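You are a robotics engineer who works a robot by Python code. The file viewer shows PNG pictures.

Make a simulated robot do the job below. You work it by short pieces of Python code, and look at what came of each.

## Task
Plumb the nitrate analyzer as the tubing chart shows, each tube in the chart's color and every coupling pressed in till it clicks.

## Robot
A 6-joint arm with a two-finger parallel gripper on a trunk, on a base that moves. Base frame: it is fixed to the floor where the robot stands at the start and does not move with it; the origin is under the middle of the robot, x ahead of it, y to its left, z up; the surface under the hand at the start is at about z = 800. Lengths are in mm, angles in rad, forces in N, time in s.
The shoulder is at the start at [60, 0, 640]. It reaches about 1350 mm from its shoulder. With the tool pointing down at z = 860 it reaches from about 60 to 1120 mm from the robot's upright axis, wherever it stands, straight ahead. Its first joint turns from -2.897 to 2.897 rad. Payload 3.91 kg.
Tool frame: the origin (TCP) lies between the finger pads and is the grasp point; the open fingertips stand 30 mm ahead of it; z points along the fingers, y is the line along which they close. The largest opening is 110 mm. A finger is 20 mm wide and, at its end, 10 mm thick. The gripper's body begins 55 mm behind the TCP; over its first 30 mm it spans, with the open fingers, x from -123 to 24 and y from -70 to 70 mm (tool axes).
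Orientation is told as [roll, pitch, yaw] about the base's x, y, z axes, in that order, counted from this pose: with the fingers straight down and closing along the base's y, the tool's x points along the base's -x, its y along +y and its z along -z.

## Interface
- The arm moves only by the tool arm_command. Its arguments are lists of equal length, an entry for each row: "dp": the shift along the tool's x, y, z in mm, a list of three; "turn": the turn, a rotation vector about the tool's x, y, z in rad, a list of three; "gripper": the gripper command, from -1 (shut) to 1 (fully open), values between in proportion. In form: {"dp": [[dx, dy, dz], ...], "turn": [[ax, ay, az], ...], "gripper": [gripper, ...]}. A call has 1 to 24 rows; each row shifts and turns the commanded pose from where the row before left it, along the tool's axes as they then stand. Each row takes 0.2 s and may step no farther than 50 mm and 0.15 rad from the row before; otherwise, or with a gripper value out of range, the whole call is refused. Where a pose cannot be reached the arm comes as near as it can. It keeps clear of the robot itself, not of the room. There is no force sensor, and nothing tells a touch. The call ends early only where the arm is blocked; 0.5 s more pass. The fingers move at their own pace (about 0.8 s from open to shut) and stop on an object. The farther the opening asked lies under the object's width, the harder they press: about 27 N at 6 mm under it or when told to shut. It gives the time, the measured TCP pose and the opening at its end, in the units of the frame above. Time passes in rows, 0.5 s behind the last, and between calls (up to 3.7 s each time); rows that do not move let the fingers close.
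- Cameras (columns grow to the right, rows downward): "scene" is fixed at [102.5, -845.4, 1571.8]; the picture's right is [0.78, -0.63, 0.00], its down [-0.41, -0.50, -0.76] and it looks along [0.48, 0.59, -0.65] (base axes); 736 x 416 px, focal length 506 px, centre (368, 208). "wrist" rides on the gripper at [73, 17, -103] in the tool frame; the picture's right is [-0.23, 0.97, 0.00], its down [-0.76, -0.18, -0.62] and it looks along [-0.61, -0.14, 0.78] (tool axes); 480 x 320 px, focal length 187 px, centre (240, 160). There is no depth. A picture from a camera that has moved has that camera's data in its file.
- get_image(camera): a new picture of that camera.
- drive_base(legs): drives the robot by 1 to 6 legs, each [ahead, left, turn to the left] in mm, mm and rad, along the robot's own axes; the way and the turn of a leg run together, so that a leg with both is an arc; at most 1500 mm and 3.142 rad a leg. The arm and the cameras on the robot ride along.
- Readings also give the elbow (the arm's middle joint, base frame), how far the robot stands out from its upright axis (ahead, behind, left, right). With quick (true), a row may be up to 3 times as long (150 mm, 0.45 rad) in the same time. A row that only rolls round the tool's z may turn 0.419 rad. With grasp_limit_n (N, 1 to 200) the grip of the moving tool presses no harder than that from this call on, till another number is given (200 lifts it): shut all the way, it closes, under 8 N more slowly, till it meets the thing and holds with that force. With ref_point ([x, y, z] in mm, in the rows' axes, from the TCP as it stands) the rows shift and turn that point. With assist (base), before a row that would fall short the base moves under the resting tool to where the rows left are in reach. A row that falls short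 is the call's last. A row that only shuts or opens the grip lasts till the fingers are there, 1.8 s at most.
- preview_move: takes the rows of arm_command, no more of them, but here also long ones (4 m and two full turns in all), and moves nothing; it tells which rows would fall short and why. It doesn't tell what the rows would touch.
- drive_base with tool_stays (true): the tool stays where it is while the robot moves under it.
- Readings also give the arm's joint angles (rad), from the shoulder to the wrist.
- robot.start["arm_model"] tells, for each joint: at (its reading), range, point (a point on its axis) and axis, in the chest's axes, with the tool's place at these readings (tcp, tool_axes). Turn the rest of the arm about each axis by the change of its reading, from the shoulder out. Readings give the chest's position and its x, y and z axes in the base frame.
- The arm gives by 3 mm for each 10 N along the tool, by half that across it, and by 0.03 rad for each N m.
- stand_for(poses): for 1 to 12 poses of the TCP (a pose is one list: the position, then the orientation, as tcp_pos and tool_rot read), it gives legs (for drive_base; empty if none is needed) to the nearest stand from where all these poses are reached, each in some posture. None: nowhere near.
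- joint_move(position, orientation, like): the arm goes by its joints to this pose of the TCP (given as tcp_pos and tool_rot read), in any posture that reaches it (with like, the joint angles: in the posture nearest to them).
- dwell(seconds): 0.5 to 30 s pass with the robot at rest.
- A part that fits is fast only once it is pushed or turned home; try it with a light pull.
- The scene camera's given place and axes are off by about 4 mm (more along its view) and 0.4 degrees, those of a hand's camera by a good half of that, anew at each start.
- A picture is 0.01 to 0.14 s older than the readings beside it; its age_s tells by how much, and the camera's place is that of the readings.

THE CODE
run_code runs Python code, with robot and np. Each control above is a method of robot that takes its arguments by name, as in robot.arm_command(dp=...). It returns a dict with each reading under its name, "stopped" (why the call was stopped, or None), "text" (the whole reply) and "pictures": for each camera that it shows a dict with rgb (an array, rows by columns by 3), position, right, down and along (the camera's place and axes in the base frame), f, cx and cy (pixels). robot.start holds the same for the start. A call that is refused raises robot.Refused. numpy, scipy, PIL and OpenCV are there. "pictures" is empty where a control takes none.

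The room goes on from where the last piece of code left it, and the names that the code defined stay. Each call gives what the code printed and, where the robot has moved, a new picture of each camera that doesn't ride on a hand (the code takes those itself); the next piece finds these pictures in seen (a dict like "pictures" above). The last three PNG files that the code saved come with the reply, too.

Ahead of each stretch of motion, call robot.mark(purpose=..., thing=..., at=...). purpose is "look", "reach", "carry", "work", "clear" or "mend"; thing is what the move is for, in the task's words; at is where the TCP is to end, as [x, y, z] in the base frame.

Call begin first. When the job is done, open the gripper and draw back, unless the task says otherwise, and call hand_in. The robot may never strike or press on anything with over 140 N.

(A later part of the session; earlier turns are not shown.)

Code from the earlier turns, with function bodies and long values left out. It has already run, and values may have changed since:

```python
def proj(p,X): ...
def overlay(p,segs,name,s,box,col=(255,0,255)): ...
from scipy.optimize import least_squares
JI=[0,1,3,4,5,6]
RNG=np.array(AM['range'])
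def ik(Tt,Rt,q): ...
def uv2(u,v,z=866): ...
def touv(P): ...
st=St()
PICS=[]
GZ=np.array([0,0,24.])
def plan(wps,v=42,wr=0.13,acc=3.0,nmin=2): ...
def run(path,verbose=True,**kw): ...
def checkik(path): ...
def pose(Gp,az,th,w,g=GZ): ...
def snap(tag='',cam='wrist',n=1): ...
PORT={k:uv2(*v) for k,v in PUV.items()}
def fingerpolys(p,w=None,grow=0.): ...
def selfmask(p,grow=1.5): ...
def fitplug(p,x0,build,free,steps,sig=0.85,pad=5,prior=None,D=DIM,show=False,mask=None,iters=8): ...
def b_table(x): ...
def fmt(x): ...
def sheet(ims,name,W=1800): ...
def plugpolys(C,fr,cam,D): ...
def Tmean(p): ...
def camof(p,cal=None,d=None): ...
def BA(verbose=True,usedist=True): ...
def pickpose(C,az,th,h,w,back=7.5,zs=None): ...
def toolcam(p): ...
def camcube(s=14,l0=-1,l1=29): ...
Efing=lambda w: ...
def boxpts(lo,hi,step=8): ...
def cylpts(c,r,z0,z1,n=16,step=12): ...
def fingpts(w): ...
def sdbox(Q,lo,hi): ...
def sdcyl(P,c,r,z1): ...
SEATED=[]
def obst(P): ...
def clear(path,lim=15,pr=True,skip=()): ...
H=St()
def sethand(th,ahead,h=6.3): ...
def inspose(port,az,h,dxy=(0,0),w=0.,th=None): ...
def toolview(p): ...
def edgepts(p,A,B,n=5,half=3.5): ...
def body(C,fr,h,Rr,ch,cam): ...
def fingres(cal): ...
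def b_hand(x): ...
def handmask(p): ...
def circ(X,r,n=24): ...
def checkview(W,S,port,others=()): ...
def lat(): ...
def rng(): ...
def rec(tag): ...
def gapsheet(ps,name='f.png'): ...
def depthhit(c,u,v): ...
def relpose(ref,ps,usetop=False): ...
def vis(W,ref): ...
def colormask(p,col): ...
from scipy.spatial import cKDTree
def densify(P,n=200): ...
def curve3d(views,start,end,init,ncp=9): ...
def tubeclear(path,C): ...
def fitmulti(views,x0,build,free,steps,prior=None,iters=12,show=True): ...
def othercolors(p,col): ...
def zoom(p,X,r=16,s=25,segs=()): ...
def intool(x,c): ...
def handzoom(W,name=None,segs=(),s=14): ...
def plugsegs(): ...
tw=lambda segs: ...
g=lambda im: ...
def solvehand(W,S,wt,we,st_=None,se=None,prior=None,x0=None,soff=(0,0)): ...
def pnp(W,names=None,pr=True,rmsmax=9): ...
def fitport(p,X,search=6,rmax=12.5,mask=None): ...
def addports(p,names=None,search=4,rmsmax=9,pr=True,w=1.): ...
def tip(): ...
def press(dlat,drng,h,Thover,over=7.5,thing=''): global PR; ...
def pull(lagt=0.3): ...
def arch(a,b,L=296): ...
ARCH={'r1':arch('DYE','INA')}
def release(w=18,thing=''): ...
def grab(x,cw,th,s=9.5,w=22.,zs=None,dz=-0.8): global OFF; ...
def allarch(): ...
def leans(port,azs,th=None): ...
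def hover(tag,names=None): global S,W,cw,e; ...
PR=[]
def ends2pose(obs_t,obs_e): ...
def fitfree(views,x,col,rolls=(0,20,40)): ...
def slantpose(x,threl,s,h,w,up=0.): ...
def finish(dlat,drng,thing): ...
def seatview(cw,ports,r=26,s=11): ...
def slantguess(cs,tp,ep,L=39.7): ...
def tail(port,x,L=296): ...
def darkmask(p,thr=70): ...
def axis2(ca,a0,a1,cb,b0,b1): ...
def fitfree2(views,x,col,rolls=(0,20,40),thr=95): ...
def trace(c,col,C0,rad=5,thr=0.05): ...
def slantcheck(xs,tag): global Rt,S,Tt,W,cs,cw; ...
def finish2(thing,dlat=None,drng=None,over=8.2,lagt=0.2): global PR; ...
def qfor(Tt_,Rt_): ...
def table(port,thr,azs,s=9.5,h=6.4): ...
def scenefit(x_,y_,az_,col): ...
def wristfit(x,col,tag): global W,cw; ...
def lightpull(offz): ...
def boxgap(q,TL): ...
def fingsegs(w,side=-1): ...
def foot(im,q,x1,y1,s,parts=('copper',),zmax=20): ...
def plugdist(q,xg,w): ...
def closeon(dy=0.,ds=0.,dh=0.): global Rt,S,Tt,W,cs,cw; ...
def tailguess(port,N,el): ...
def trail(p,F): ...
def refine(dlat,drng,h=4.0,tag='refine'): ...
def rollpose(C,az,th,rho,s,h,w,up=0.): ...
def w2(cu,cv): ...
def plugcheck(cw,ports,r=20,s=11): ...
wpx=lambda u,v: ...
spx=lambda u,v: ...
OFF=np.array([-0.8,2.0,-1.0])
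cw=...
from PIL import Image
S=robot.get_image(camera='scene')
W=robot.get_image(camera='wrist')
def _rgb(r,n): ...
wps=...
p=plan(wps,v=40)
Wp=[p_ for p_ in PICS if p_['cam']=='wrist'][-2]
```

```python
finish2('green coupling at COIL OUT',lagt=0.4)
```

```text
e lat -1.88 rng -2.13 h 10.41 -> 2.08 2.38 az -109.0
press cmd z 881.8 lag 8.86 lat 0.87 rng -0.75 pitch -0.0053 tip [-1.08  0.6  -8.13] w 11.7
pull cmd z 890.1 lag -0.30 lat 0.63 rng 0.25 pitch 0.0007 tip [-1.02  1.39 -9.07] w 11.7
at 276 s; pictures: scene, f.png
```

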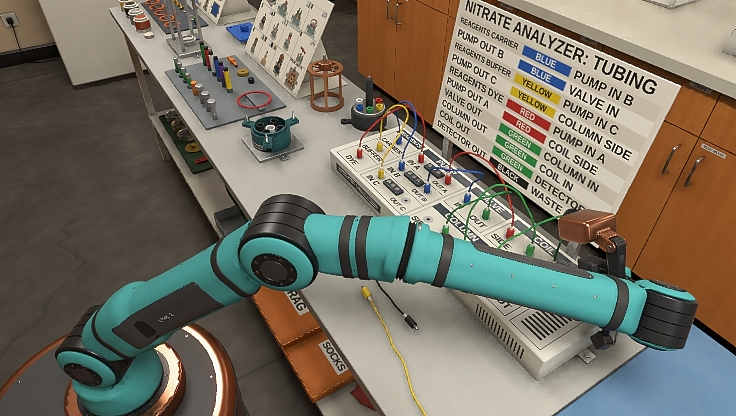

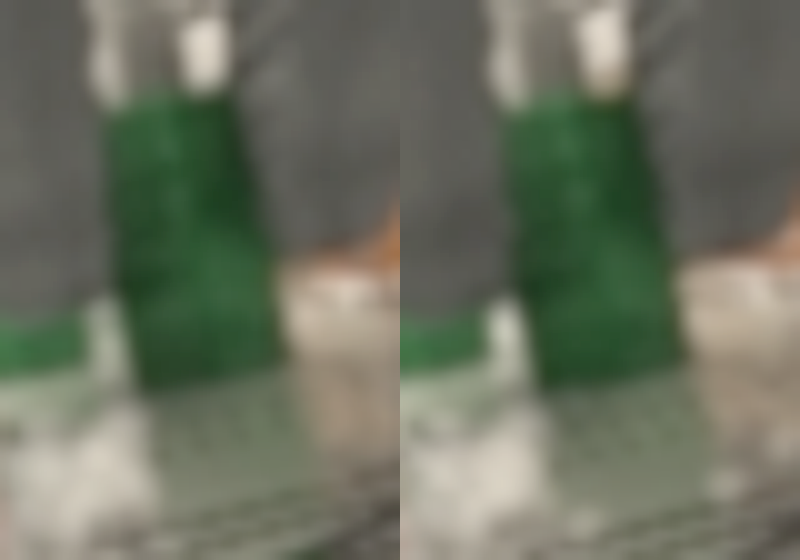

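```python
x=scenefit(525,-456,269,'black')
sheet([x['img'][0]],'f.png'); print(touv(np.array([x['x'],x['y'],806])))
ARCH['g2']=arch('DIN','KOUT')
```

```text
scene {'x': 525.57, 'y': -456.47, 'z': 806.2, 'az': 264.16, 'rms': [21.67], 'sd': [0.17, 0.24, 1.06]}
[ 487.656 -106.772]
at 276 s; pictures: f.png
```

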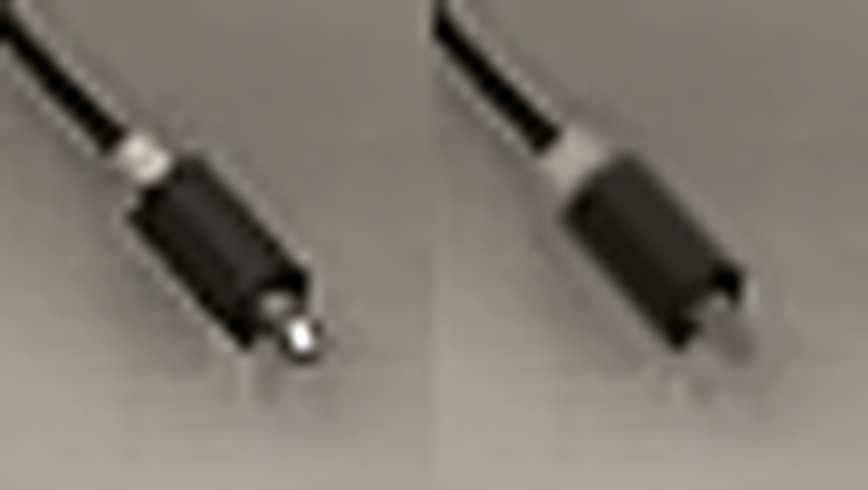

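```python
SEATED.append('KOUT')
sv=(st.T.copy(),st.R.copy(),st.w); st.T=st.T+[0,0,-0.7]; st.w=18
OFFs=OFF.copy(); OFF=np.array([-1.8,1.5,1.0])
back=(st.T-st.R[:,2]*35,st.R,18)
C=[x['x'],x['y']]
wps=[back,pose(uv2(622,70,945),256,-38,24),pose(uv2(565,-60,915),263,0,24),pickpose(C,266,27,30,24,11)]
p=plan(wps,v=42); checkik(p); clear(p,25); print(tubeclear(p,allarch()))
for i,q in enumerate(p): print(i,touv(q[0]).round(),q[0][2].round(),tubeclear([q],ARCH['g2']),clear([q],99,pr=False)[:1])
q=pickpose(C,266,27,0.9,22,11); clear([q],30)
yl=np.array([[504,-353+d,815] for d in (-15,0,15)]); print(tubeclear([q],yl))
st.T,st.R,st.w=sv; SEATED.pop(); OFF=OFFs
for az in (195,200,205,210,220): pass
Hs=dict(vars(H)); table('DOUT',27,[180,190,200,205,210,220,230],s=11); table('WIN',26,[200,210,220,228,235,245],s=11); vars(H).update(Hs)
```

```text
rows 16 max joint step 0.13 min j5 0.94 LIMIT [ 0.63  0.05  1.96 -0.5   0.94 -1.88]
clear [(-0.3, ('fingers', 'plugs'), 0), (12.2, ('fingers', 'analyzer'), 0), (16.7, ('cam', 'analyzer'), 0)]
(8.7, 'fingers', 0)
0 [598. 152.] 894.0 (8.7, 'fingers', 0) [(-0.3, ('fingers', 'plugs'), 0)]
1 [619. 146.] 906.0 (25.8, 'fingers', 0) [(19.3, ('fingers', 'plugs'), 0)]
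2 [629. 123.] 931.0 (39.4, 'fingers', 0) [(42.2, ('fingers', 'plugs'), 0)]
3 [634. 103.] 948.0 (51.7, 'fingers', 0) [(61.5, ('fingers', 'plugs'), 0)]
4 [636.  84.] 960.0 (66.2, 'fingers', 0) [(71.8, ('fingers', 'analyzer'), 0)]
5 [636.  62.] 964.0 (75.2, 'copper', 0) [(75.1, ('fingers', 'analyzer'), 0)]
6 [631.  36.] 964.0 (68.7, 'copper', 0) [(73.6, ('fingers', 'analyzer'), 0)]
7 [619.  10.] 961.0 (66.0, 'copper', 0) [(70.1, ('fingers', 'analyzer'), 0)]
8 [604. -16.] 955.0 (72.5, 'copper', 0) [(64.9, ('fingers', 'analyzer'), 0)]
9 [585. -40.] 948.0 (79.6, 'body', 0) [(61.6, ('fingers', 'analyzer'), 0)]
10 [566. -59.] 940.0 (78.1, 'body', 0) [(63.9, ('fingers', 'analyzer'), 0)]
11 [545. -74.] 926.0 (81.7, 'body', 0) [(65.2, ('fingers', 'analyzer'), 0)]
12 [521. -88.] 906.0 (90.8, 'body', 0) [(69.4, ('fingers', 'analyzer'), 0)]
13 [497. -98.] 883.0 (98.8, 'body', 0) [(52.8, ('fingers', 'table'), 0)]
14 [ 481. -104.] 868.0 (106.5, 'body', 0) [(37.1, ('fingers', 'table'), 0)]
15 [ 473. -106.] 860.0 (111.1, 'body', 0) [(30.0, ('fingers', 'table'), 0)]
clear [(0.9, ('fingers', 'table'), 0), (18.6, ('copper', 'table'), 0)]
(19.9, 'copper', 0)
DOUT 27 180: j0.82/1.4 fin-plu 35 t44 | 190: j1.00/1.3 bod-ana 33 t44 | 200: j1.17/1.2 bod-ana 30 t44 | 205: j1.25/1.2 bod-ana 30 t45 | 210: j1.33/1.2 bod-ana 30 t45 | 220: j1.49/1.1 bod-ana 30 t46 | 230: j1.64/1.0 bod-ana 30 t48
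WIN 26 200: j1.18/1.2 cam-ana -6 t59 | 210: j1.36/1.2 cam-ana 8 t60 | 220: j1.53/1.1 bod-ana 29 t61 | 228: j1.67/1.1 bod-ana 29 t62 | 235: j1.79/1.1 bod-ana 29 t64 | 245: j1.97/1.0 bod-ana 30 t66
at 276 s; pictures: none, as the robot has not moved
```

```python
def qtrace(p):
    q=st.q.copy(); out=[]
    for Tk,Rk,w in p: q=ik(Tk,Rk,q); out.append(q[JI].round(2))
    return np.array(out)
print(RNG.T.round(2)); print(qtrace(p)[:6])
sv=(st.T.copy(),st.R.copy(),st.w); st.T=st.T+[0,0,-0.7]; st.w=18
G0=st.T+st.R@GZ
back=pose(G0-st.R[:,2]*30+[0,0,4],249,-60,18)
wps=[back,pose(uv2(618,75,945),251,-38,24),pose(uv2(565,-60,915),261,0,24),pickpose(C,266,27,30,24,11)]
p=plan(wps,v=42); checkik(p); print(qtrace(p)[:6]); clear(p,25)
st.T,st.R,st.w=sv
```

```text
[[-2.86 -1.47  0.    0.03 -2.86 -2.01 -3.  ]
 [ 2.86  2.06  0.    2.57  2.86  2.01  3.  ]]
[[ 0.87  0.8   0.91  0.97  1.97 -1.97]
 [ 0.89  0.83  0.84  0.98  2.01 -1.94]
 [ 0.9   0.8   0.82  0.9   2.03 -1.96]
 [ 0.9   0.76  0.82  0.77  2.02 -2.  ]
 [ 0.9   0.71  0.85  0.65  2.   -2.06]
 [ 0.9   0.66  0.91  0.52  1.95 -2.13]]
rows 15 max joint step 0.13 min j5 0.94 ok [ 0.64  0.04  1.95 -0.5   0.94 -1.88]
[[ 0.87  0.8   0.91  0.97  1.95 -1.96]
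 [ 0.89  0.79  0.87  0.94  1.95 -1.94]
 [ 0.9   0.75  0.87  0.83  1.94 -1.95]
 [ 0.9   0.7   0.88  0.7   1.93 -1.98]
 [ 0.9   0.65  0.93  0.57  1.9  -2.05]
 [ 0.9   0.58  1.02  0.45  1.83 -2.13]]
clear [(11.5, ('fingers', 'analyzer'), 0), (16.1, ('cam', 'analyzer'), 0)]
at 276 s; pictures: none, as the robot has not moved
```

```python
_=release(18,'green coupling at COIL OUT')
OFF=np.array([-1.8,1.5,1.0]); G0=st.T+st.R@GZ
back=pose(G0-st.R[:,2]*32+[0,0,4],249.5,-60.5,18)
wps=[back,pose(uv2(618,75,945),251,-38,24),pose(uv2(565,-60,915),261,0,24),pickpose(C,266,27,30,24,11)]
p=plan(wps,v=42); checkik(p); clear(p,25)
robot.mark(purpose='reach',thing='black tube coupling',at=p[-1][0].round().tolist())
run(p); x=wristfit(x,'black','Kr above')
```

```text
w 18.0
rows 16 max joint step 0.13 min j5 0.94 ok [ 0.63  0.05  1.96 -0.5   0.94 -1.88]
clear [(-0.4, ('fingers', 'plugs'), 0), (13.1, ('fingers', 'analyzer'), 0), (16.8, ('cam', 'analyzer'), 0)]
t 280.0 rows 16 tcp [ 525.5 -440.8  861.7] err [-3.   1.5  1.4] rot err [ 0.001 -0.    -0.004] w 24.1 
wrist {'x': 525.11, 'y': -456.15, 'z': 806.2, 'az': 265.44, 'rms': [12.94], 'sd': [0.06, 0.06, 0.32]}
at 280 s; pictures: scene, f.png
```

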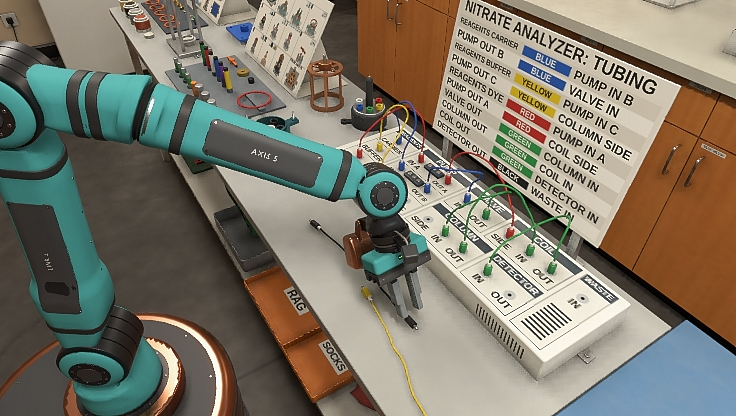

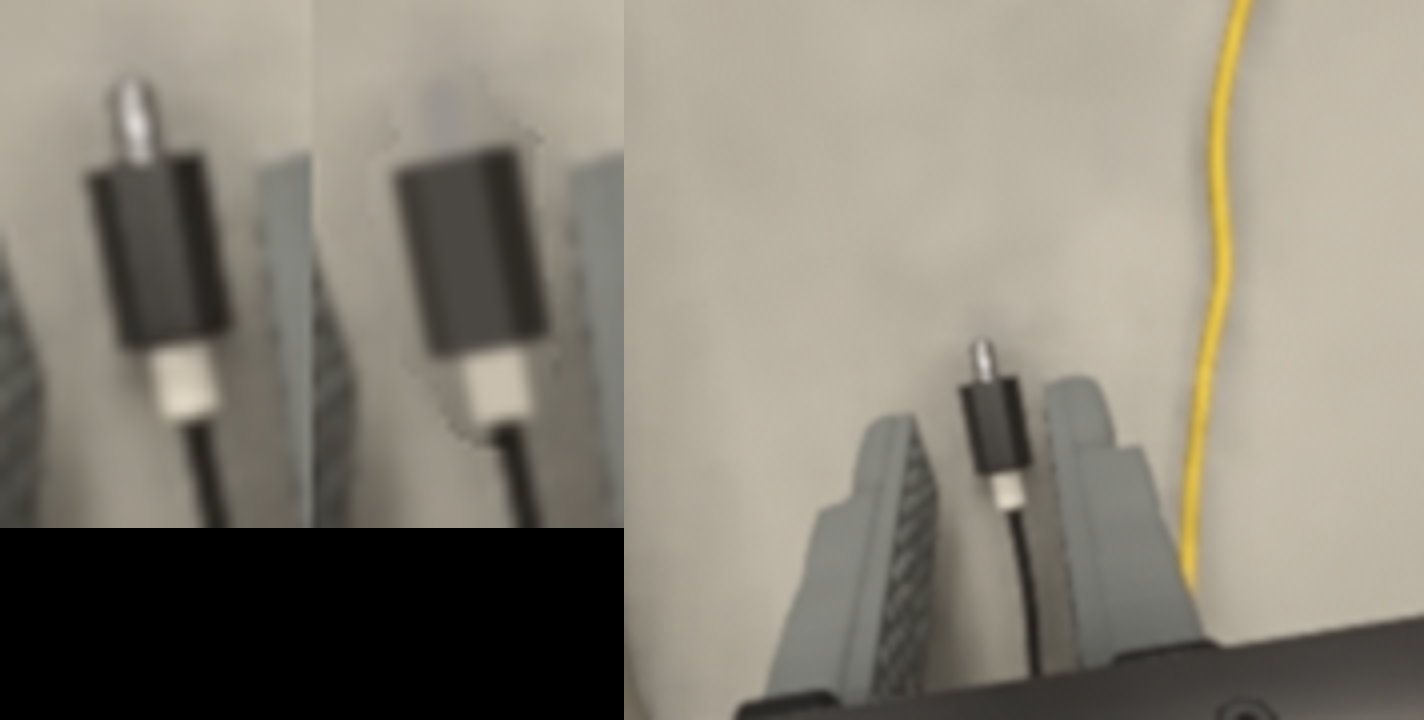

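```python
W=grab(x,cw,27.5,s=11,w=22,dz=0.9)
```

```text
clear []
P1 [ 526.165 -446.433  799.067] lag [-2.1  0.4 -0.3]
width 13.6 P1 [ 526.2   -446.493  799.74 ]
at 282 s; pictures: scene, f.png
```

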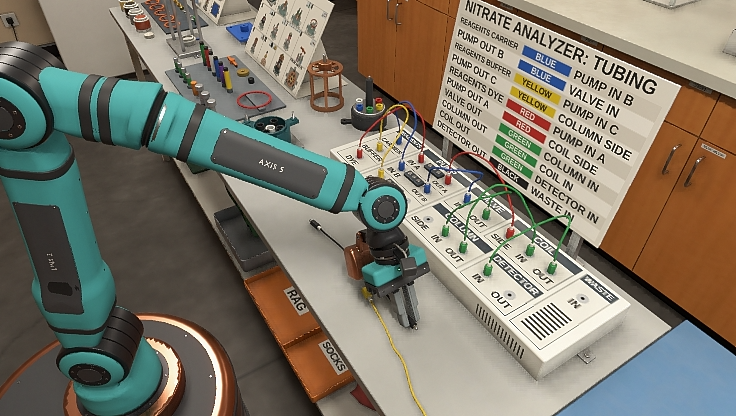

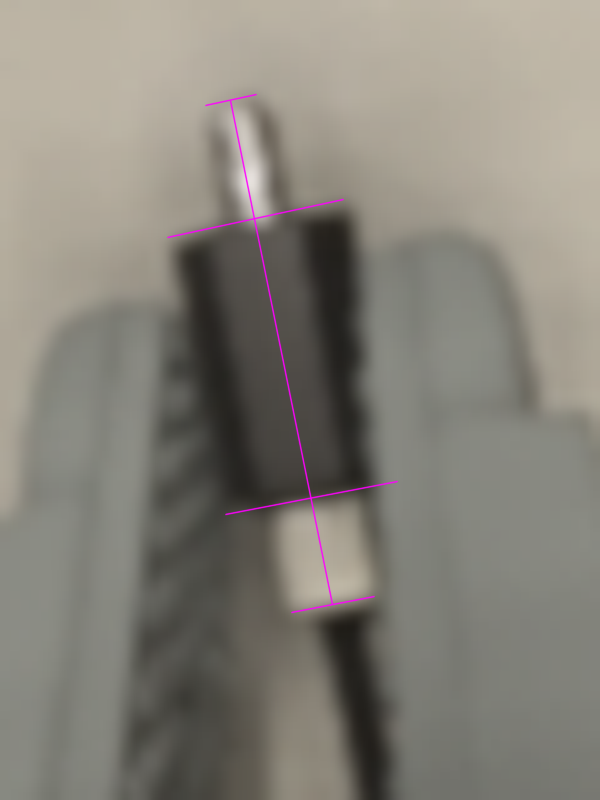

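```python
sethand(27.5,10.6,6.4); H.y=0.7; H.port='DOUT'; OFF=np.array([-1.5,1.5,0.])
G0=st.T+st.R@GZ; print(touv(G0),G0[2])
for nm,mid in dict(direct=[pose(uv2(500,-100,850),261,16,0.),pose(uv2(550,-35,915),230,-32,0.)],
                   L=[pose(uv2(505,-105,850),261,16,0.),pose(uv2(570,-70,905),235,-28,0.)],
                   L2=[pose(uv2(510,-106,848),261,16,0.),pose(uv2(590,-75,905),235,-28,0.)]).items():
    p=plan(mid+[inspose('DOUT',208,26),inspose('DOUT',208,9)],v=38); checkik(p); clear(p,20); print(nm,tubeclear(p,allarch()),trail([(st.T,st.R,0)]+p,[538.6,-126]))
print(touv(np.array([504,-353,800])),touv(np.array([538.6,-126,800])))
```

```text
[ 483.897 -104.922] 809.3395511314196
rows 18 max joint step 0.13 min j5 0.92 ok [ 0.98  0.38  1.6   1.16  1.3  -1.9 ]
clear [(6.5, ('fingers', 'table'), 0)]
direct (43.3, 'fingers', 15) (array([355., -84.]), 116)
rows 18 max joint step 0.13 min j5 0.92 ok [ 0.98  0.38  1.6   1.16  1.3  -1.9 ]
clear [(6.6, ('fingers', 'table'), 0)]
L (43.3, 'fingers', 16) (array([362., -93.]), 119)
rows 18 max joint step 0.13 min j5 0.91 ok [ 0.98  0.38  1.6   1.16  1.3  -1.9 ]
clear [(6.2, ('fingers', 'table'), 0)]
L2 (43.3, 'fingers', 16) (array([365., -98.]), 120)
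[ 387.498 -140.541] [ 157.99  -133.295]
at 282 s; pictures: none, as the robot has not moved
```

```python
mid=[pose(uv2(503,-103,852),261,16,0.),pose(uv2(560,-55,910),233,-30,0.)]
p=plan(mid+[inspose('DOUT',208,26),inspose('DOUT',208,9)],v=38); checkik(p); clear(p,20)
robot.mark(purpose='carry',thing='black tube coupling to DETECTOR OUT',at=p[-1][0].round().tolist())
run(p); hover('DOUT hover')
Image.fromarray(W['rgb']).resize((1440,960),Image.LANCZOS).rotate(180).save('w_now.png')
```

```text
rows 18 max joint step 0.13 min j5 0.92 ok [ 0.98  0.38  1.6   1.16  1.3  -1.9 ]
clear [(7.0, ('fingers', 'table'), 0)]
t 286.4 rows 18 tcp [ 653.5 -563.2  904.3] err [-0.6  2.3 -0.3] rot err [0.001 0.004 0.004] w 13.6 
pnp ['DOUT'] [ 0.6 -1.5 -0.3 -0.8 -0.2 -0.4] res [-0.12  0.  ]
lat -1.79 rng 0.83 z 8.24 off [ 0.2  0.2 -0.7]
tip-port [ 1.57 -1.19  8.24] axis [-0.003 -0.    -1.   ]
at 286 s; pictures: scene, f.png, w_now.png
```

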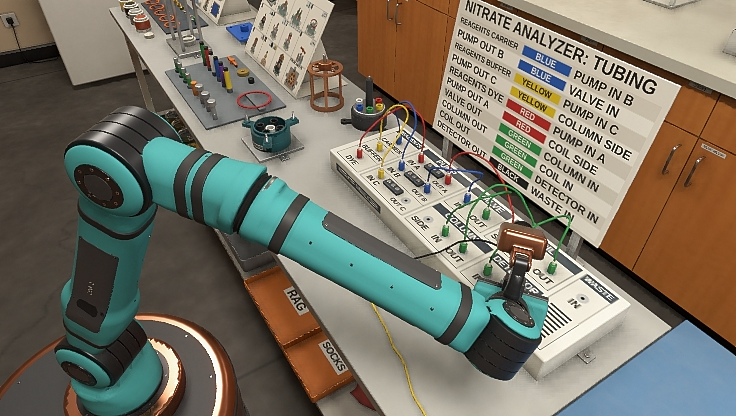

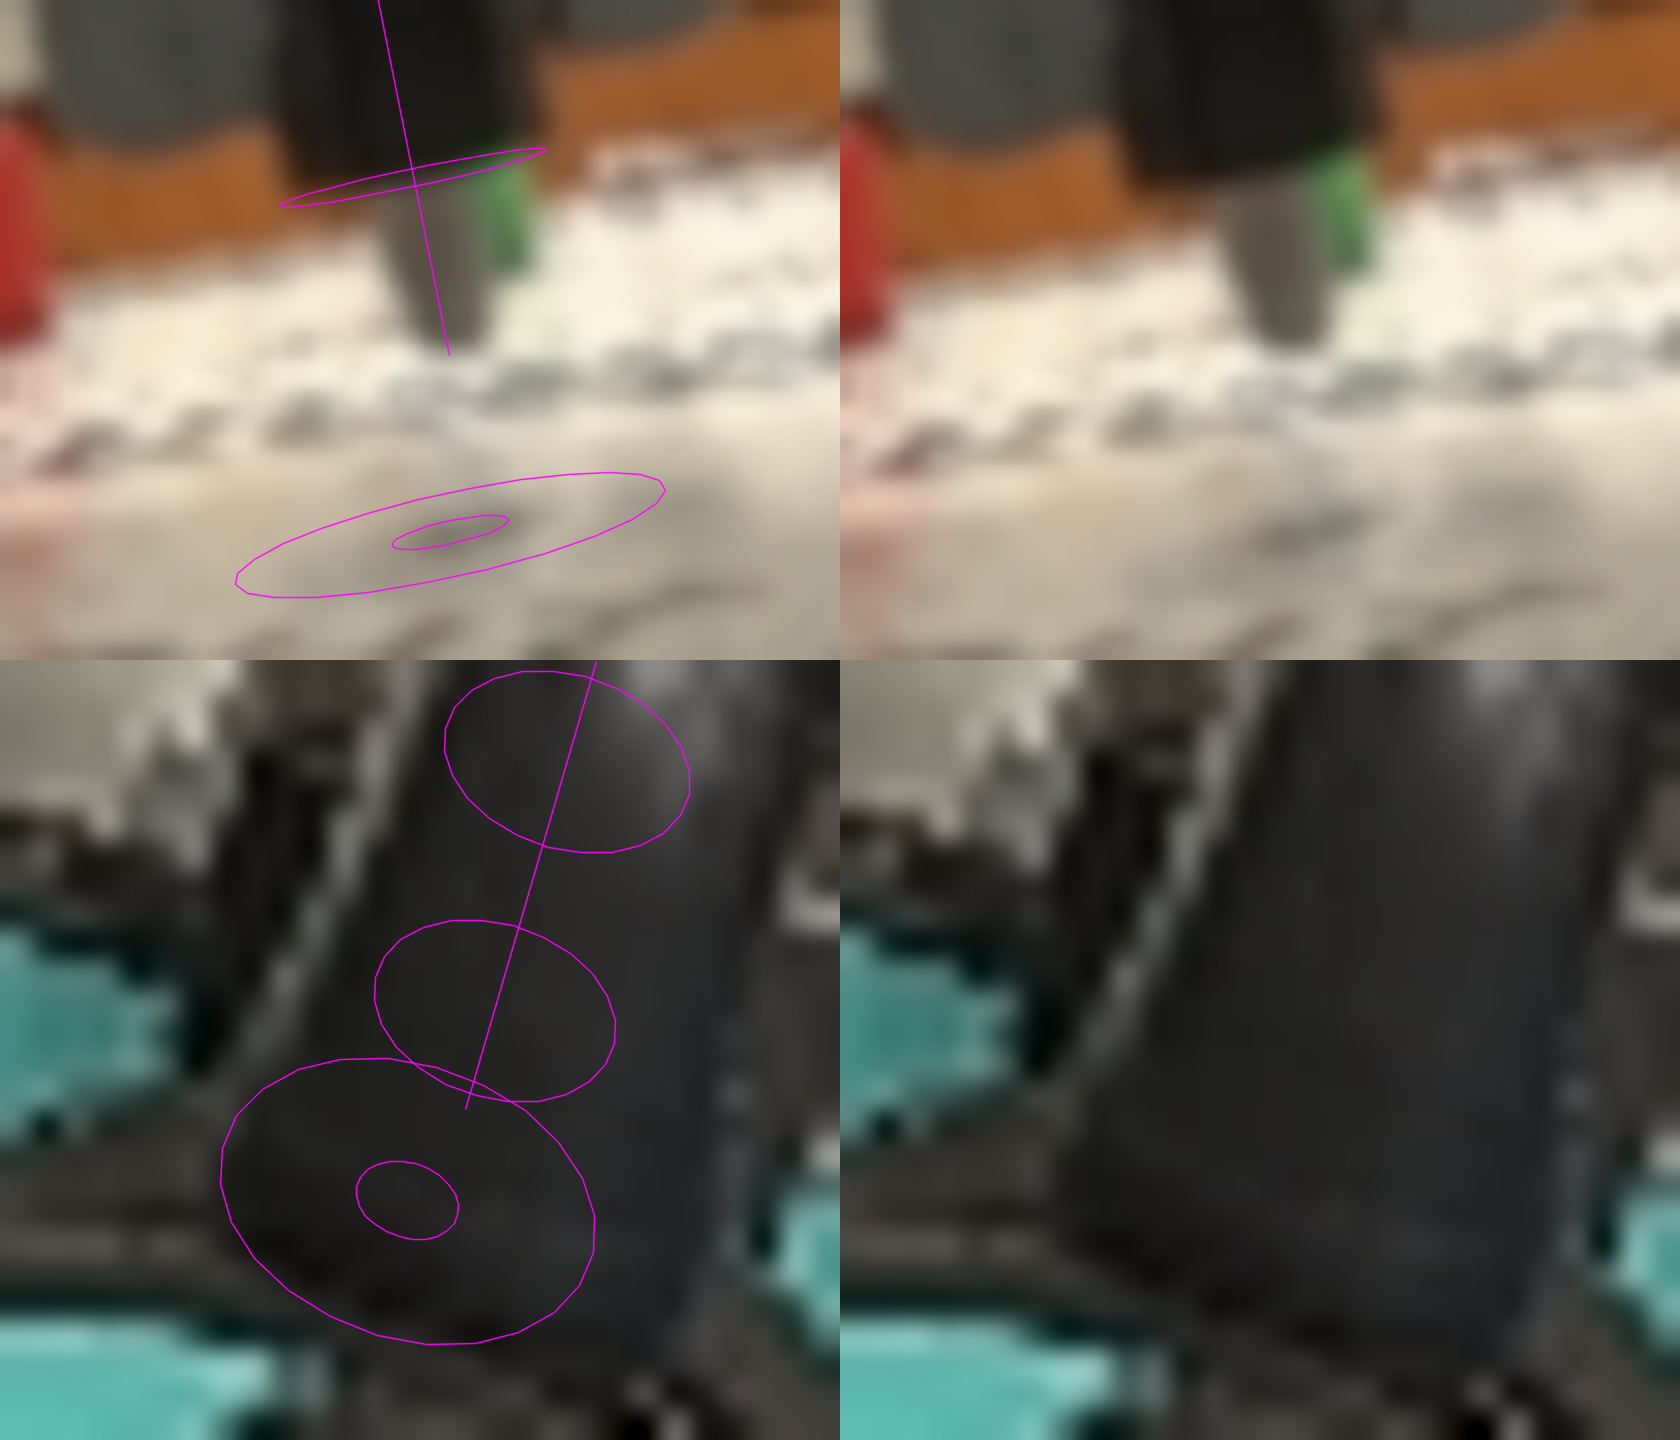

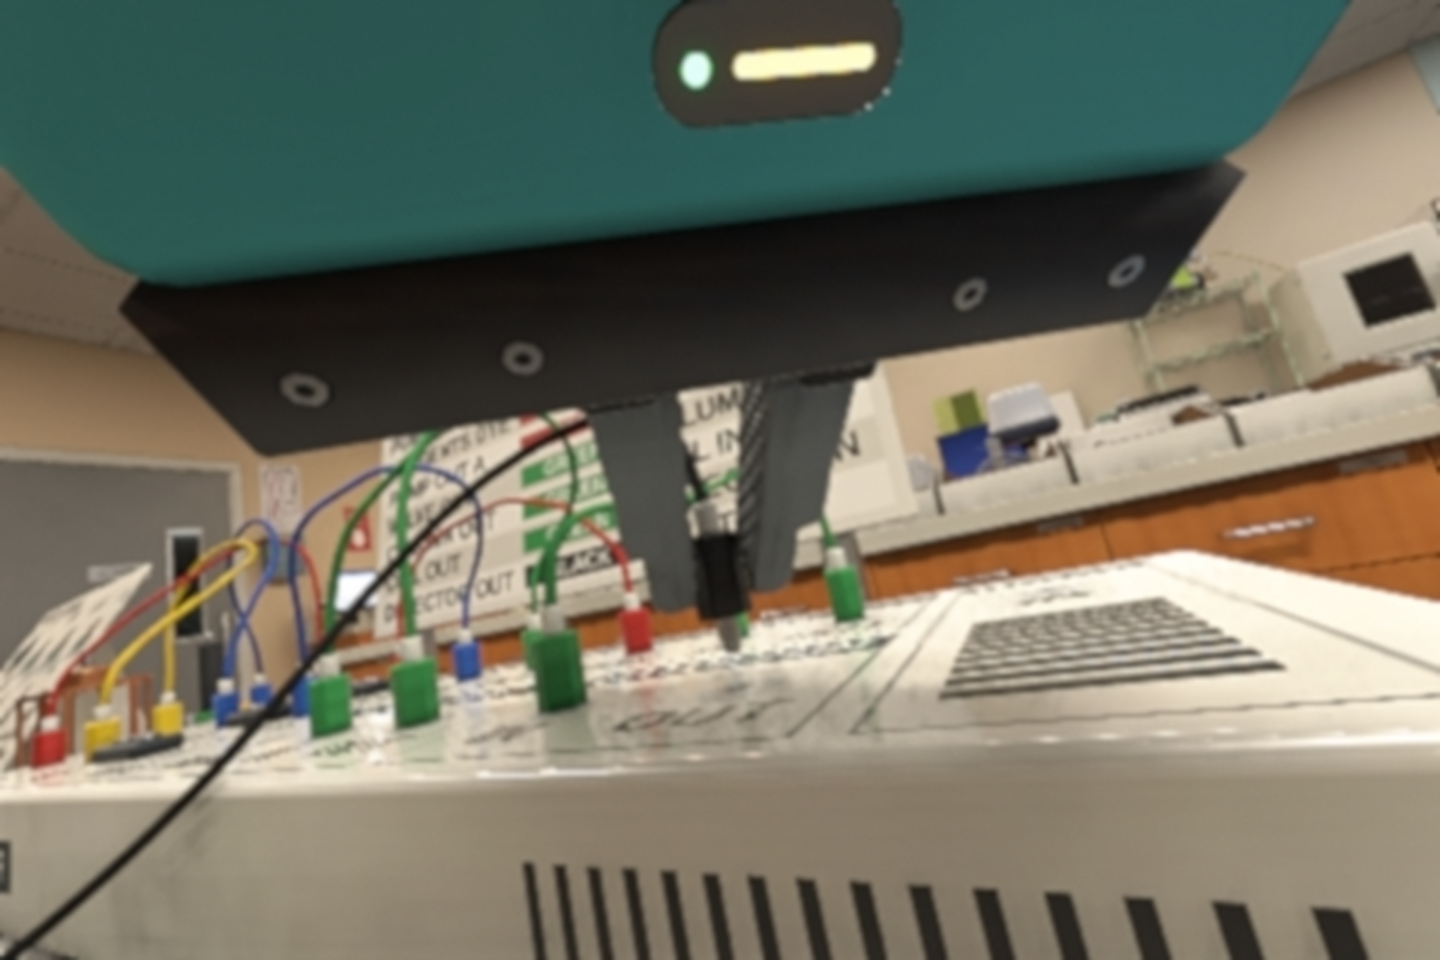

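```python
plugcheck(cw,['DIN','COUT','CIN','KOUT','KSIDE','VIN'],r=16,s=16)
```

```text
DIN 1.00 mm/px; COUT 1.29 mm/px; CIN 1.55 mm/px; KOUT 1.32 mm/px; KSIDE 1.59 mm/px; VIN 2.09 mm/px;
at 286 s; pictures: f.png
```

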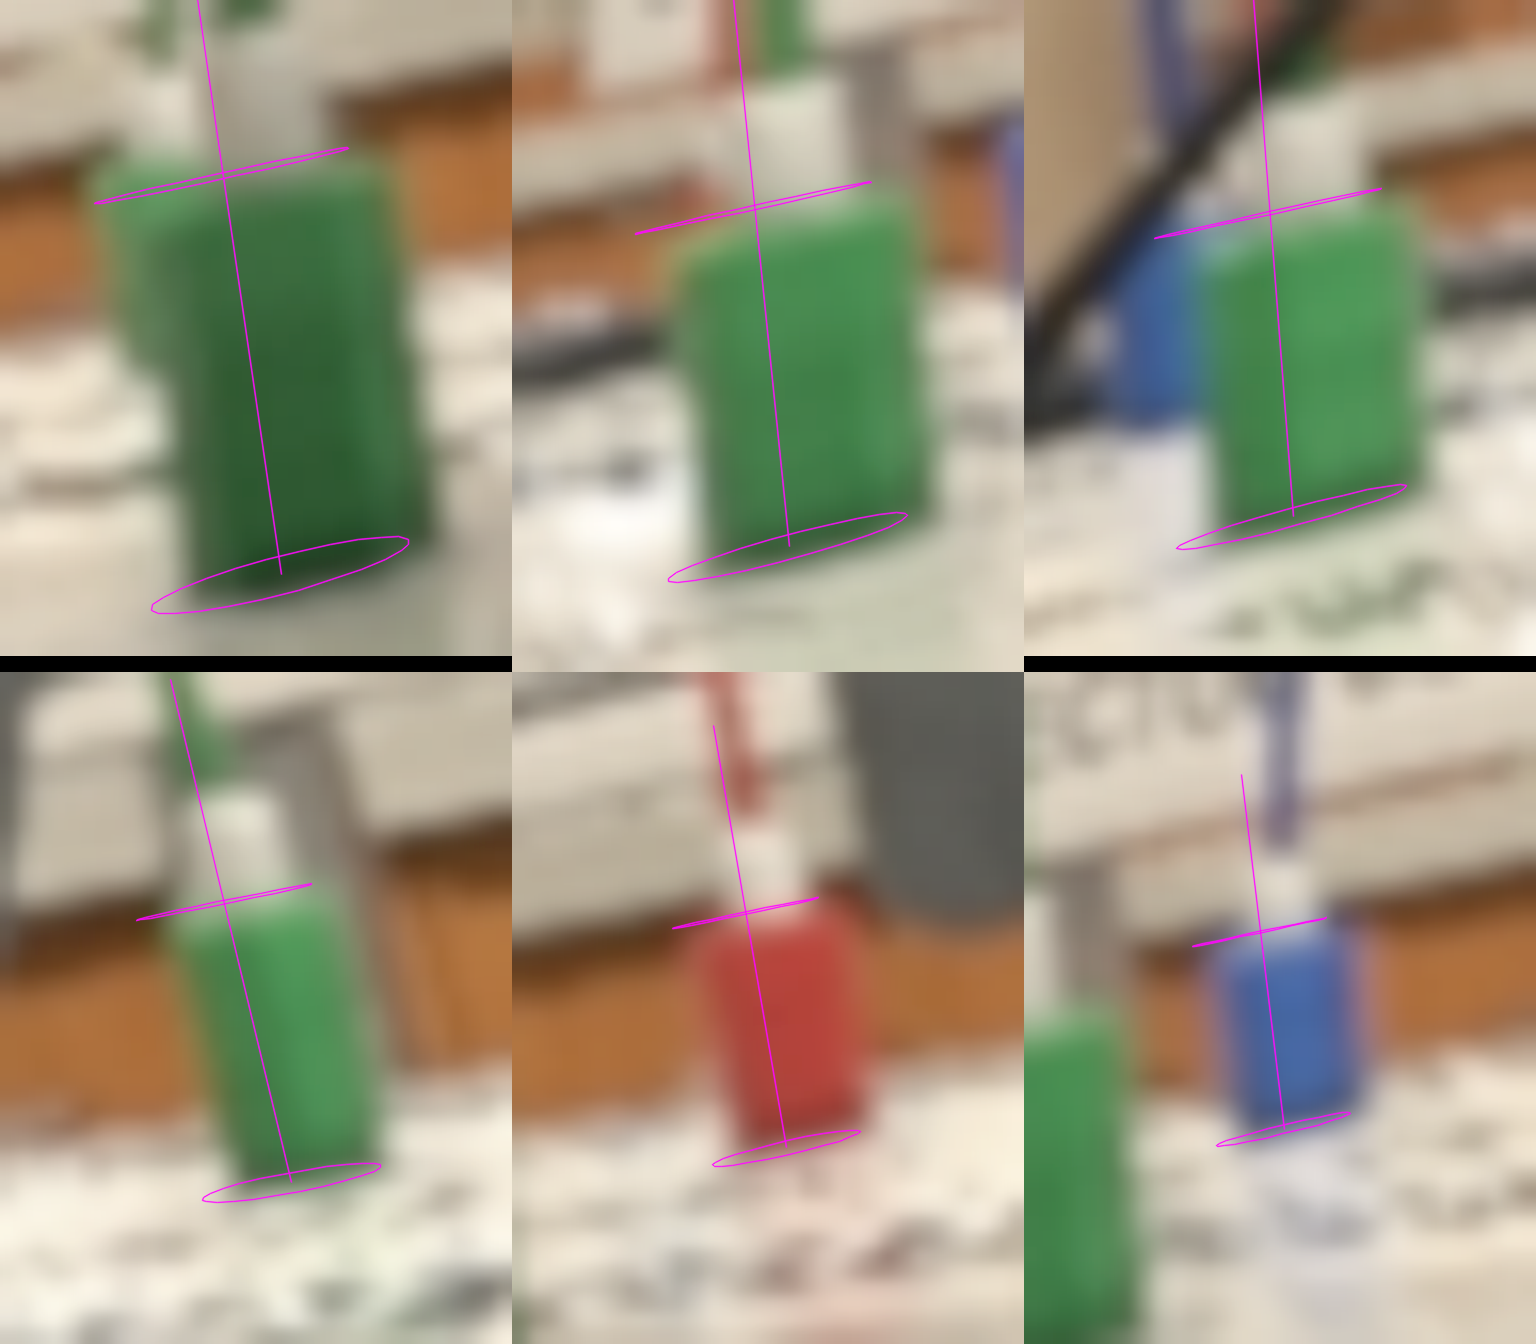

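```python
def pnpm(W,cw,offs,sig=0.3):
    """offs: {port:(dx,dy)} in px as seen in the 180-degree-turned zoom (right, down), for the point 11 mm above the port"""
    X=np.array([PORT[k]+[0,0,11] for k in offs]); uv=proj(cw,X)-np.array(list(offs.values())); sc=np.array([.8,.8,.6,.002,.002,.002])
    def res(z): return np.r_[((proj(camof(W,d=z*sc),X)-uv)/sig).ravel(),z]
    s=least_squares(res,np.zeros(6)); W['d']=s.x*sc; print((W['d']*[1,1,1,1e3,1e3,1e3]).round(1),(s.fun[:-6]*sig).round(2)); return camof(W)
cw0=cw
cw=pnpm(W,cw0,dict(DIN=(2.25,0.),COUT=(1.95,0.2),CIN=(2.0,0.2),KOUT=(1.15,0.2),KSIDE=(1.2,0.),VIN=(1.1,0.2)))
e=cw['T']+cw['R']@tip()-PORT[H.port]; print('lat %.2f rng %.2f z %.2f'%(e@lat(),e@rng(),e[2]))
Wr=dict(W); Wr.pop('d'); c_=camof(Wr); e_=c_['T']+c_['R']@tip()-PORT[H.port]; print('raw lat %.2f rng %.2f z %.2f'%(e_@lat(),e_@rng(),e_[2]))
checkview(W,S,H.port)
```

```text
[-0.6 -0.2  0.2  0.3 -0.1 -0.2] [ 0.1  -0.1  -0.04  0.07  0.14  0.04 -0.15  0.14 -0.04 -0.1  -0.06  0.05]
lat -0.04 rng 0.36 z 8.71
raw lat -0.14 rng 1.02 z 8.52
tip-port [0.34 0.13 8.71] axis [-0.003  0.001 -1.   ]
at 286 s; pictures: f.png
```

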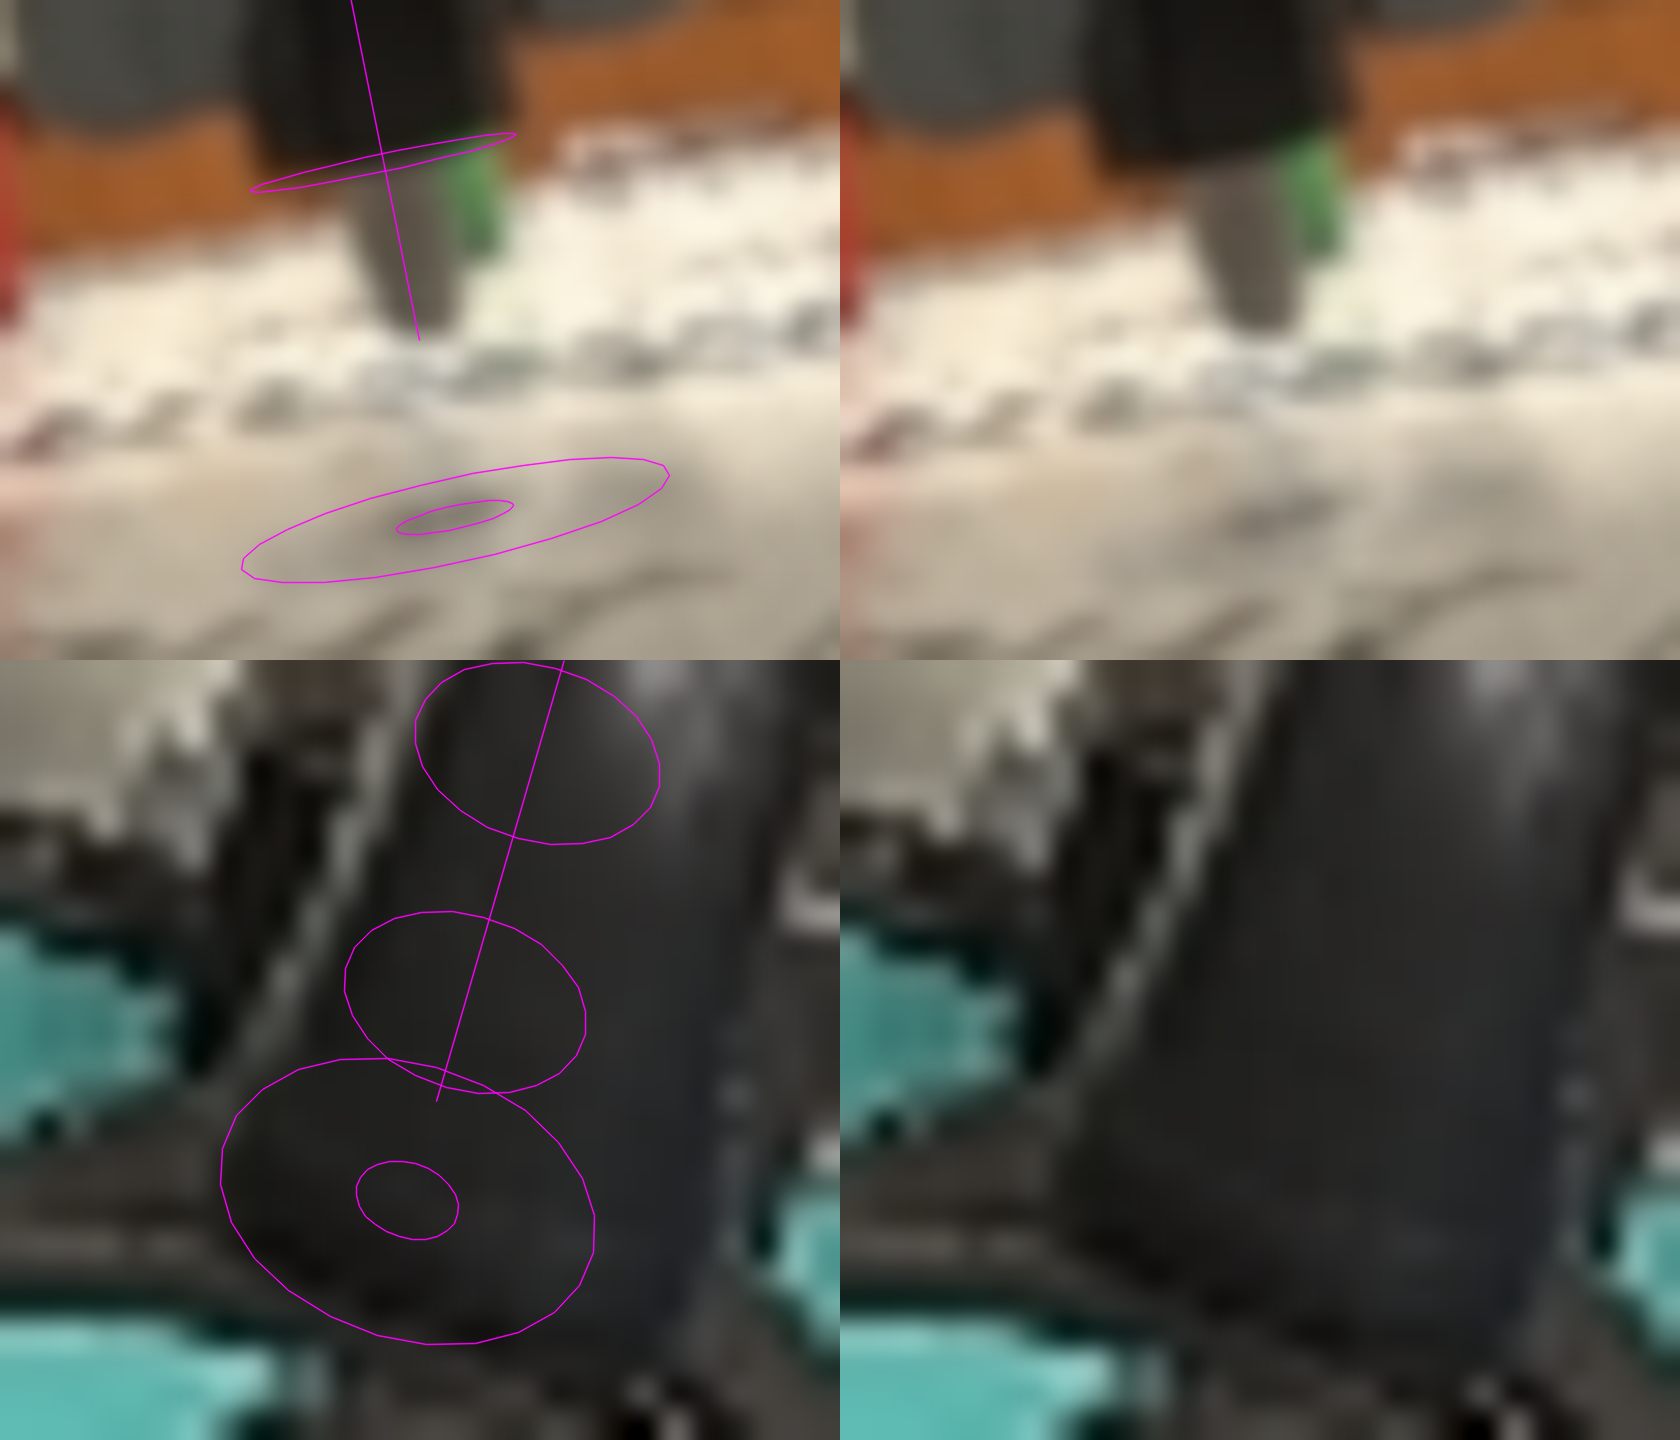

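```python
finish2('black coupling at DETECTOR OUT',dlat=0.35,drng=-0.4,lagt=0.5)
```

```text
e lat -0.04 rng 0.36 h 8.71 -> 0.35 -0.40 az -152.0
press cmd z 878.5 lag 6.72 lat 2.59 rng -0.45 pitch -0.0162 tip [-0.06  0.84 -9.91] w 13.6
pull cmd z 885.7 lag -0.25 lat 2.15 rng 0.54 pitch -0.0052 tip [ 0.55  0.98 -9.97] w 13.6
at 289 s; pictures: scene, f.png
```

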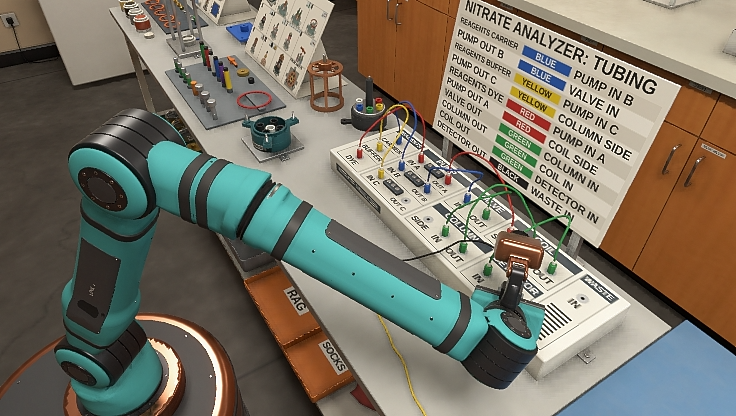

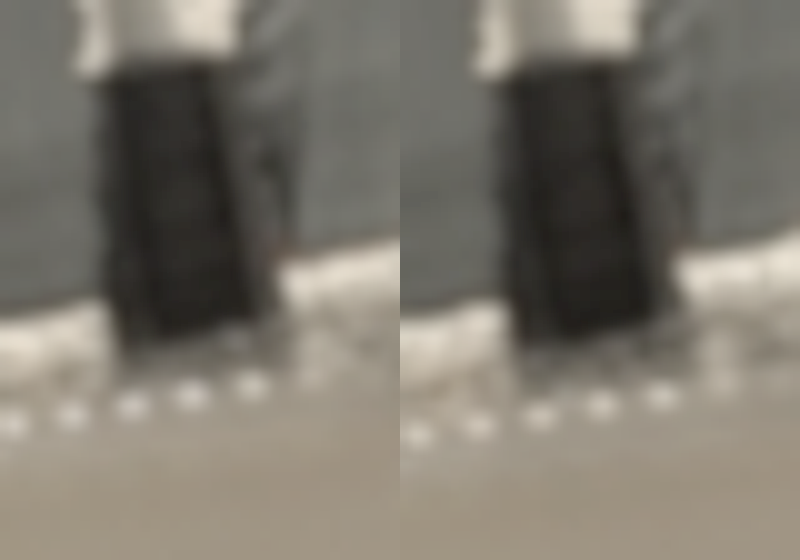

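```python
run([(st.T+[0,0,1.0],st.R,0.)],verbose=False); W2=rec('pull2'); gapsheet(PR)
Image.fromarray(W2['rgb']).resize((1440,960),Image.LANCZOS).rotate(180).save('w_now.png')
```

```text
pull2 cmd z 886.7 lag -0.53 lat 1.97 rng 0.89 pitch -0.0032 tip [ 0.86  0.99 -9.3 ] w 13.6
at 289 s; pictures: scene, f.png, w_now.png
```

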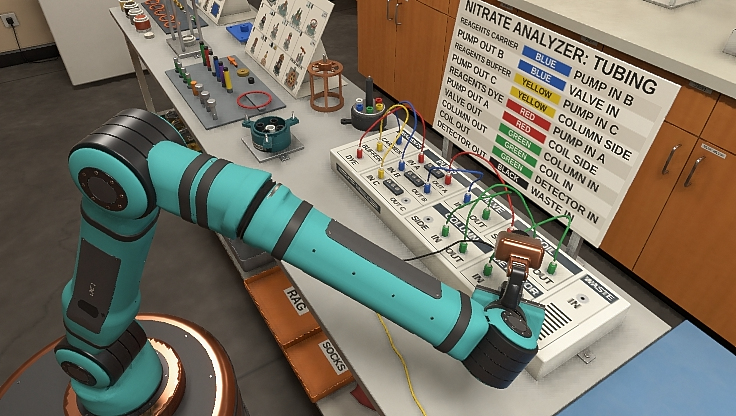

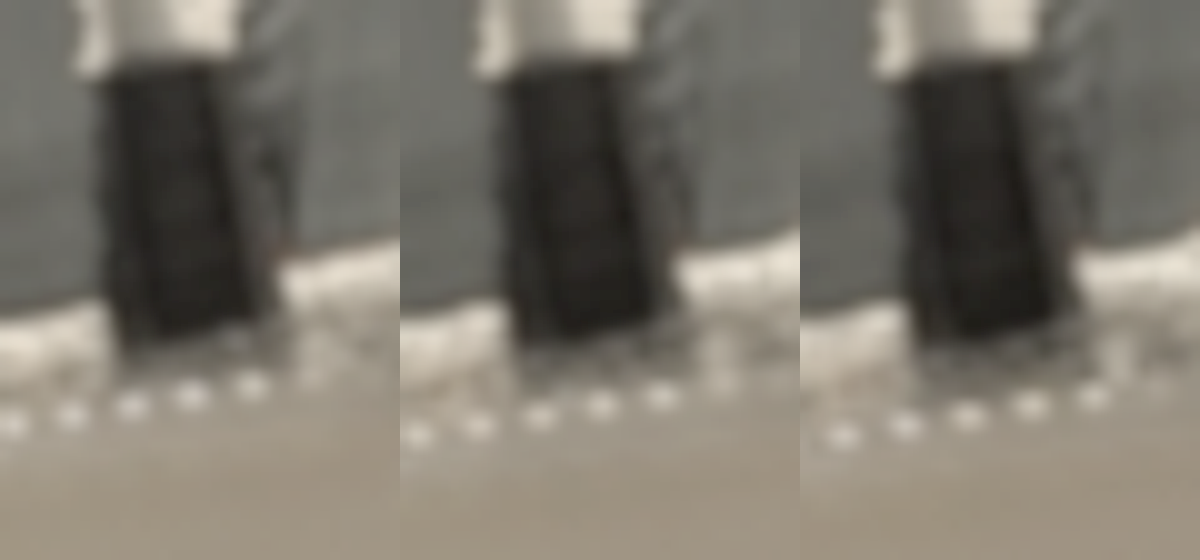

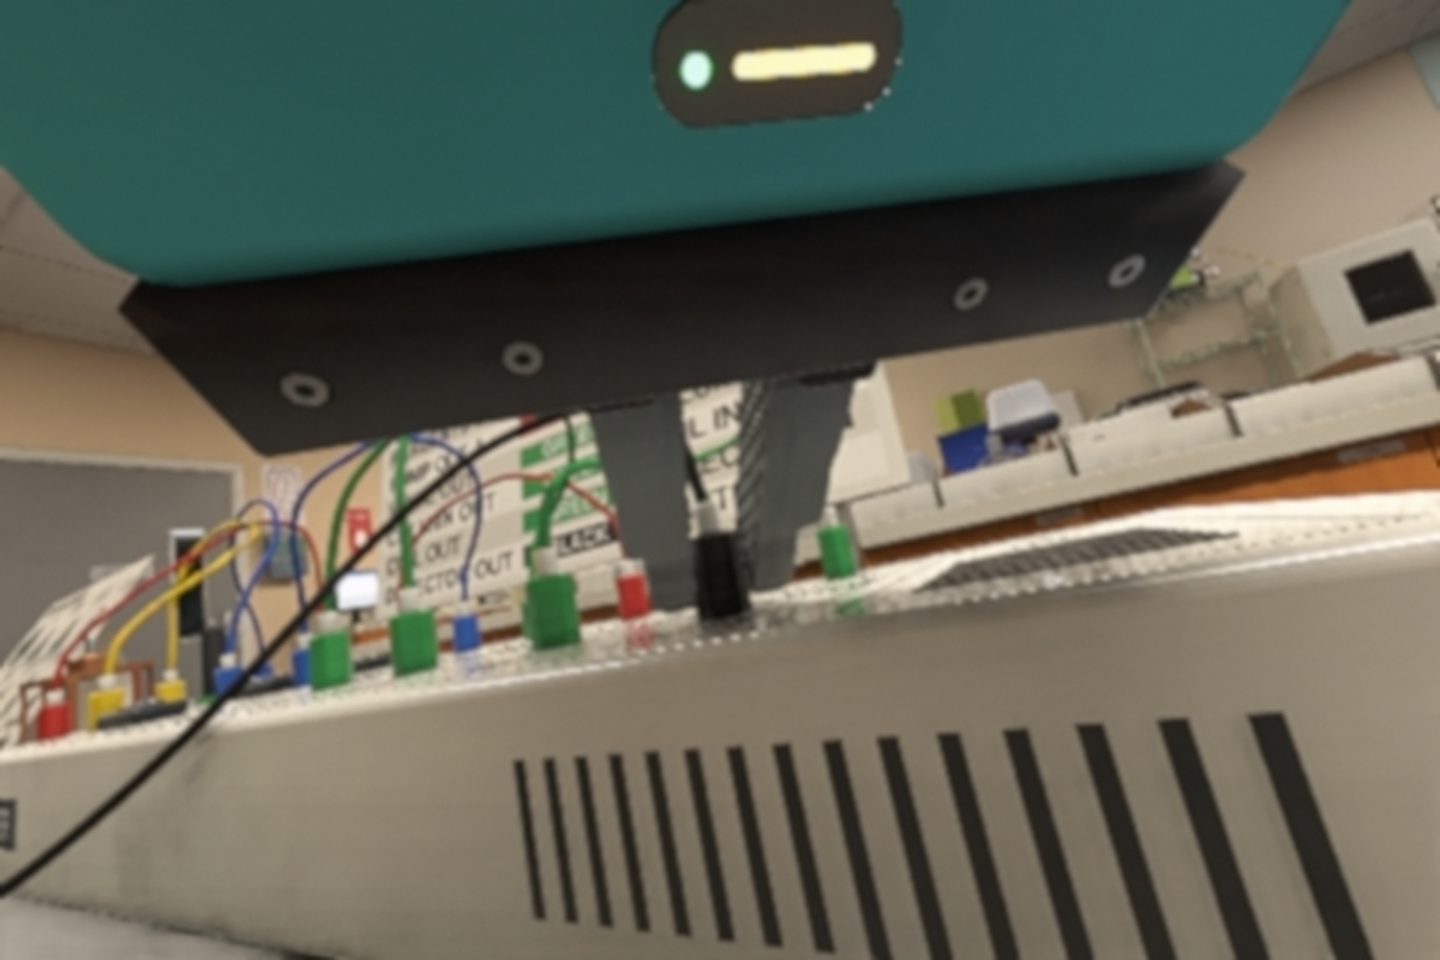

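```python
S=snap('tail','scene',n=4); cs=camof(S); cw=camof(W2)
wp=[(480-x_/3-.5,320-y_/3-.5) for x_,y_ in [(2,888),(100,810),(200,725),(300,622),(400,517),(480,455),(560,414)]]
im=S['rgb'].astype(float).max(2); sp=[]
for cx_ in (410,418,426,434,442,452,458):
    y0=int(260-(cx_-405)*0.36); seg=im[y0-4:y0+5,cx_]; sp.append((cx_,y0-4+int(seg.argmin())))
print(sp)
def tres(z):
    N=uv2(z[0],z[1],802.4); xg=tailguess('DOUT',N,z[2]); xg['az']+=z[3]; Q=tail('DOUT',xg); Q=np.concatenate([Q[:-1]+(Q[1:]-Q[:-1])*k for k in np.linspace(0,1,8,endpoint=False)])
    a=cKDTree(proj(cw,Q)).query(wp)[0]/2.; b=cKDTree(proj(cs,Q)).query(sp)[0]/1.
    return np.r_[a,b,(z[2]+33)/6,z[3]/6,(np.hypot(z[0]-565,z[1]-52)-252)/12]
s_=least_squares(tres,[360,-90,-33,0],diff_step=1e-2,x_scale=[5,5,2,2]); print(s_.x.round(1),s_.fun.round(1))
xg=tailguess('DOUT',uv2(s_.x[0],s_.x[1],802.4),s_.x[2]); print(fmt(xg)); Q=tail('DOUT',xg)
sheet([overlay(cs,list(zip(Q[:-1],Q[1:])),None,6,(340,200,530,330))],'f.png')
Sg=[p_ for p_ in PICS if p_['cam']=='scene' and p_['tag'].startswith('G2l')]
Image.fromarray(np.concatenate([p_['rgb'][150:350,280:560] for p_ in Sg],1)).resize((len(Sg)*560,400),Image.LANCZOS).save('s_now.png'); print([p_['tag'] for p_ in Sg])
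```

```text
[(410, 259), (418, 257), (426, 255), (434, 253), (442, 250), (452, 244), (458, 241)]
[346.7 -56.  -32.9  29.6] [ 0.2  0.4  0.2  1.2  1.9  0.5  4.6  0.3  0.7  1.5  2.1  1.5  2.   3.8  0.   4.9 -0.7]
{'x': 598.43, 'y': -338.45, 'z': 813.27, 'az': 109.56, 'el': -32.93, 'roll': 0.0}
['G2l', 'G2l', 'G2l', 'G2l at', 'G2l mid']
at 289 s; pictures: f.png
```

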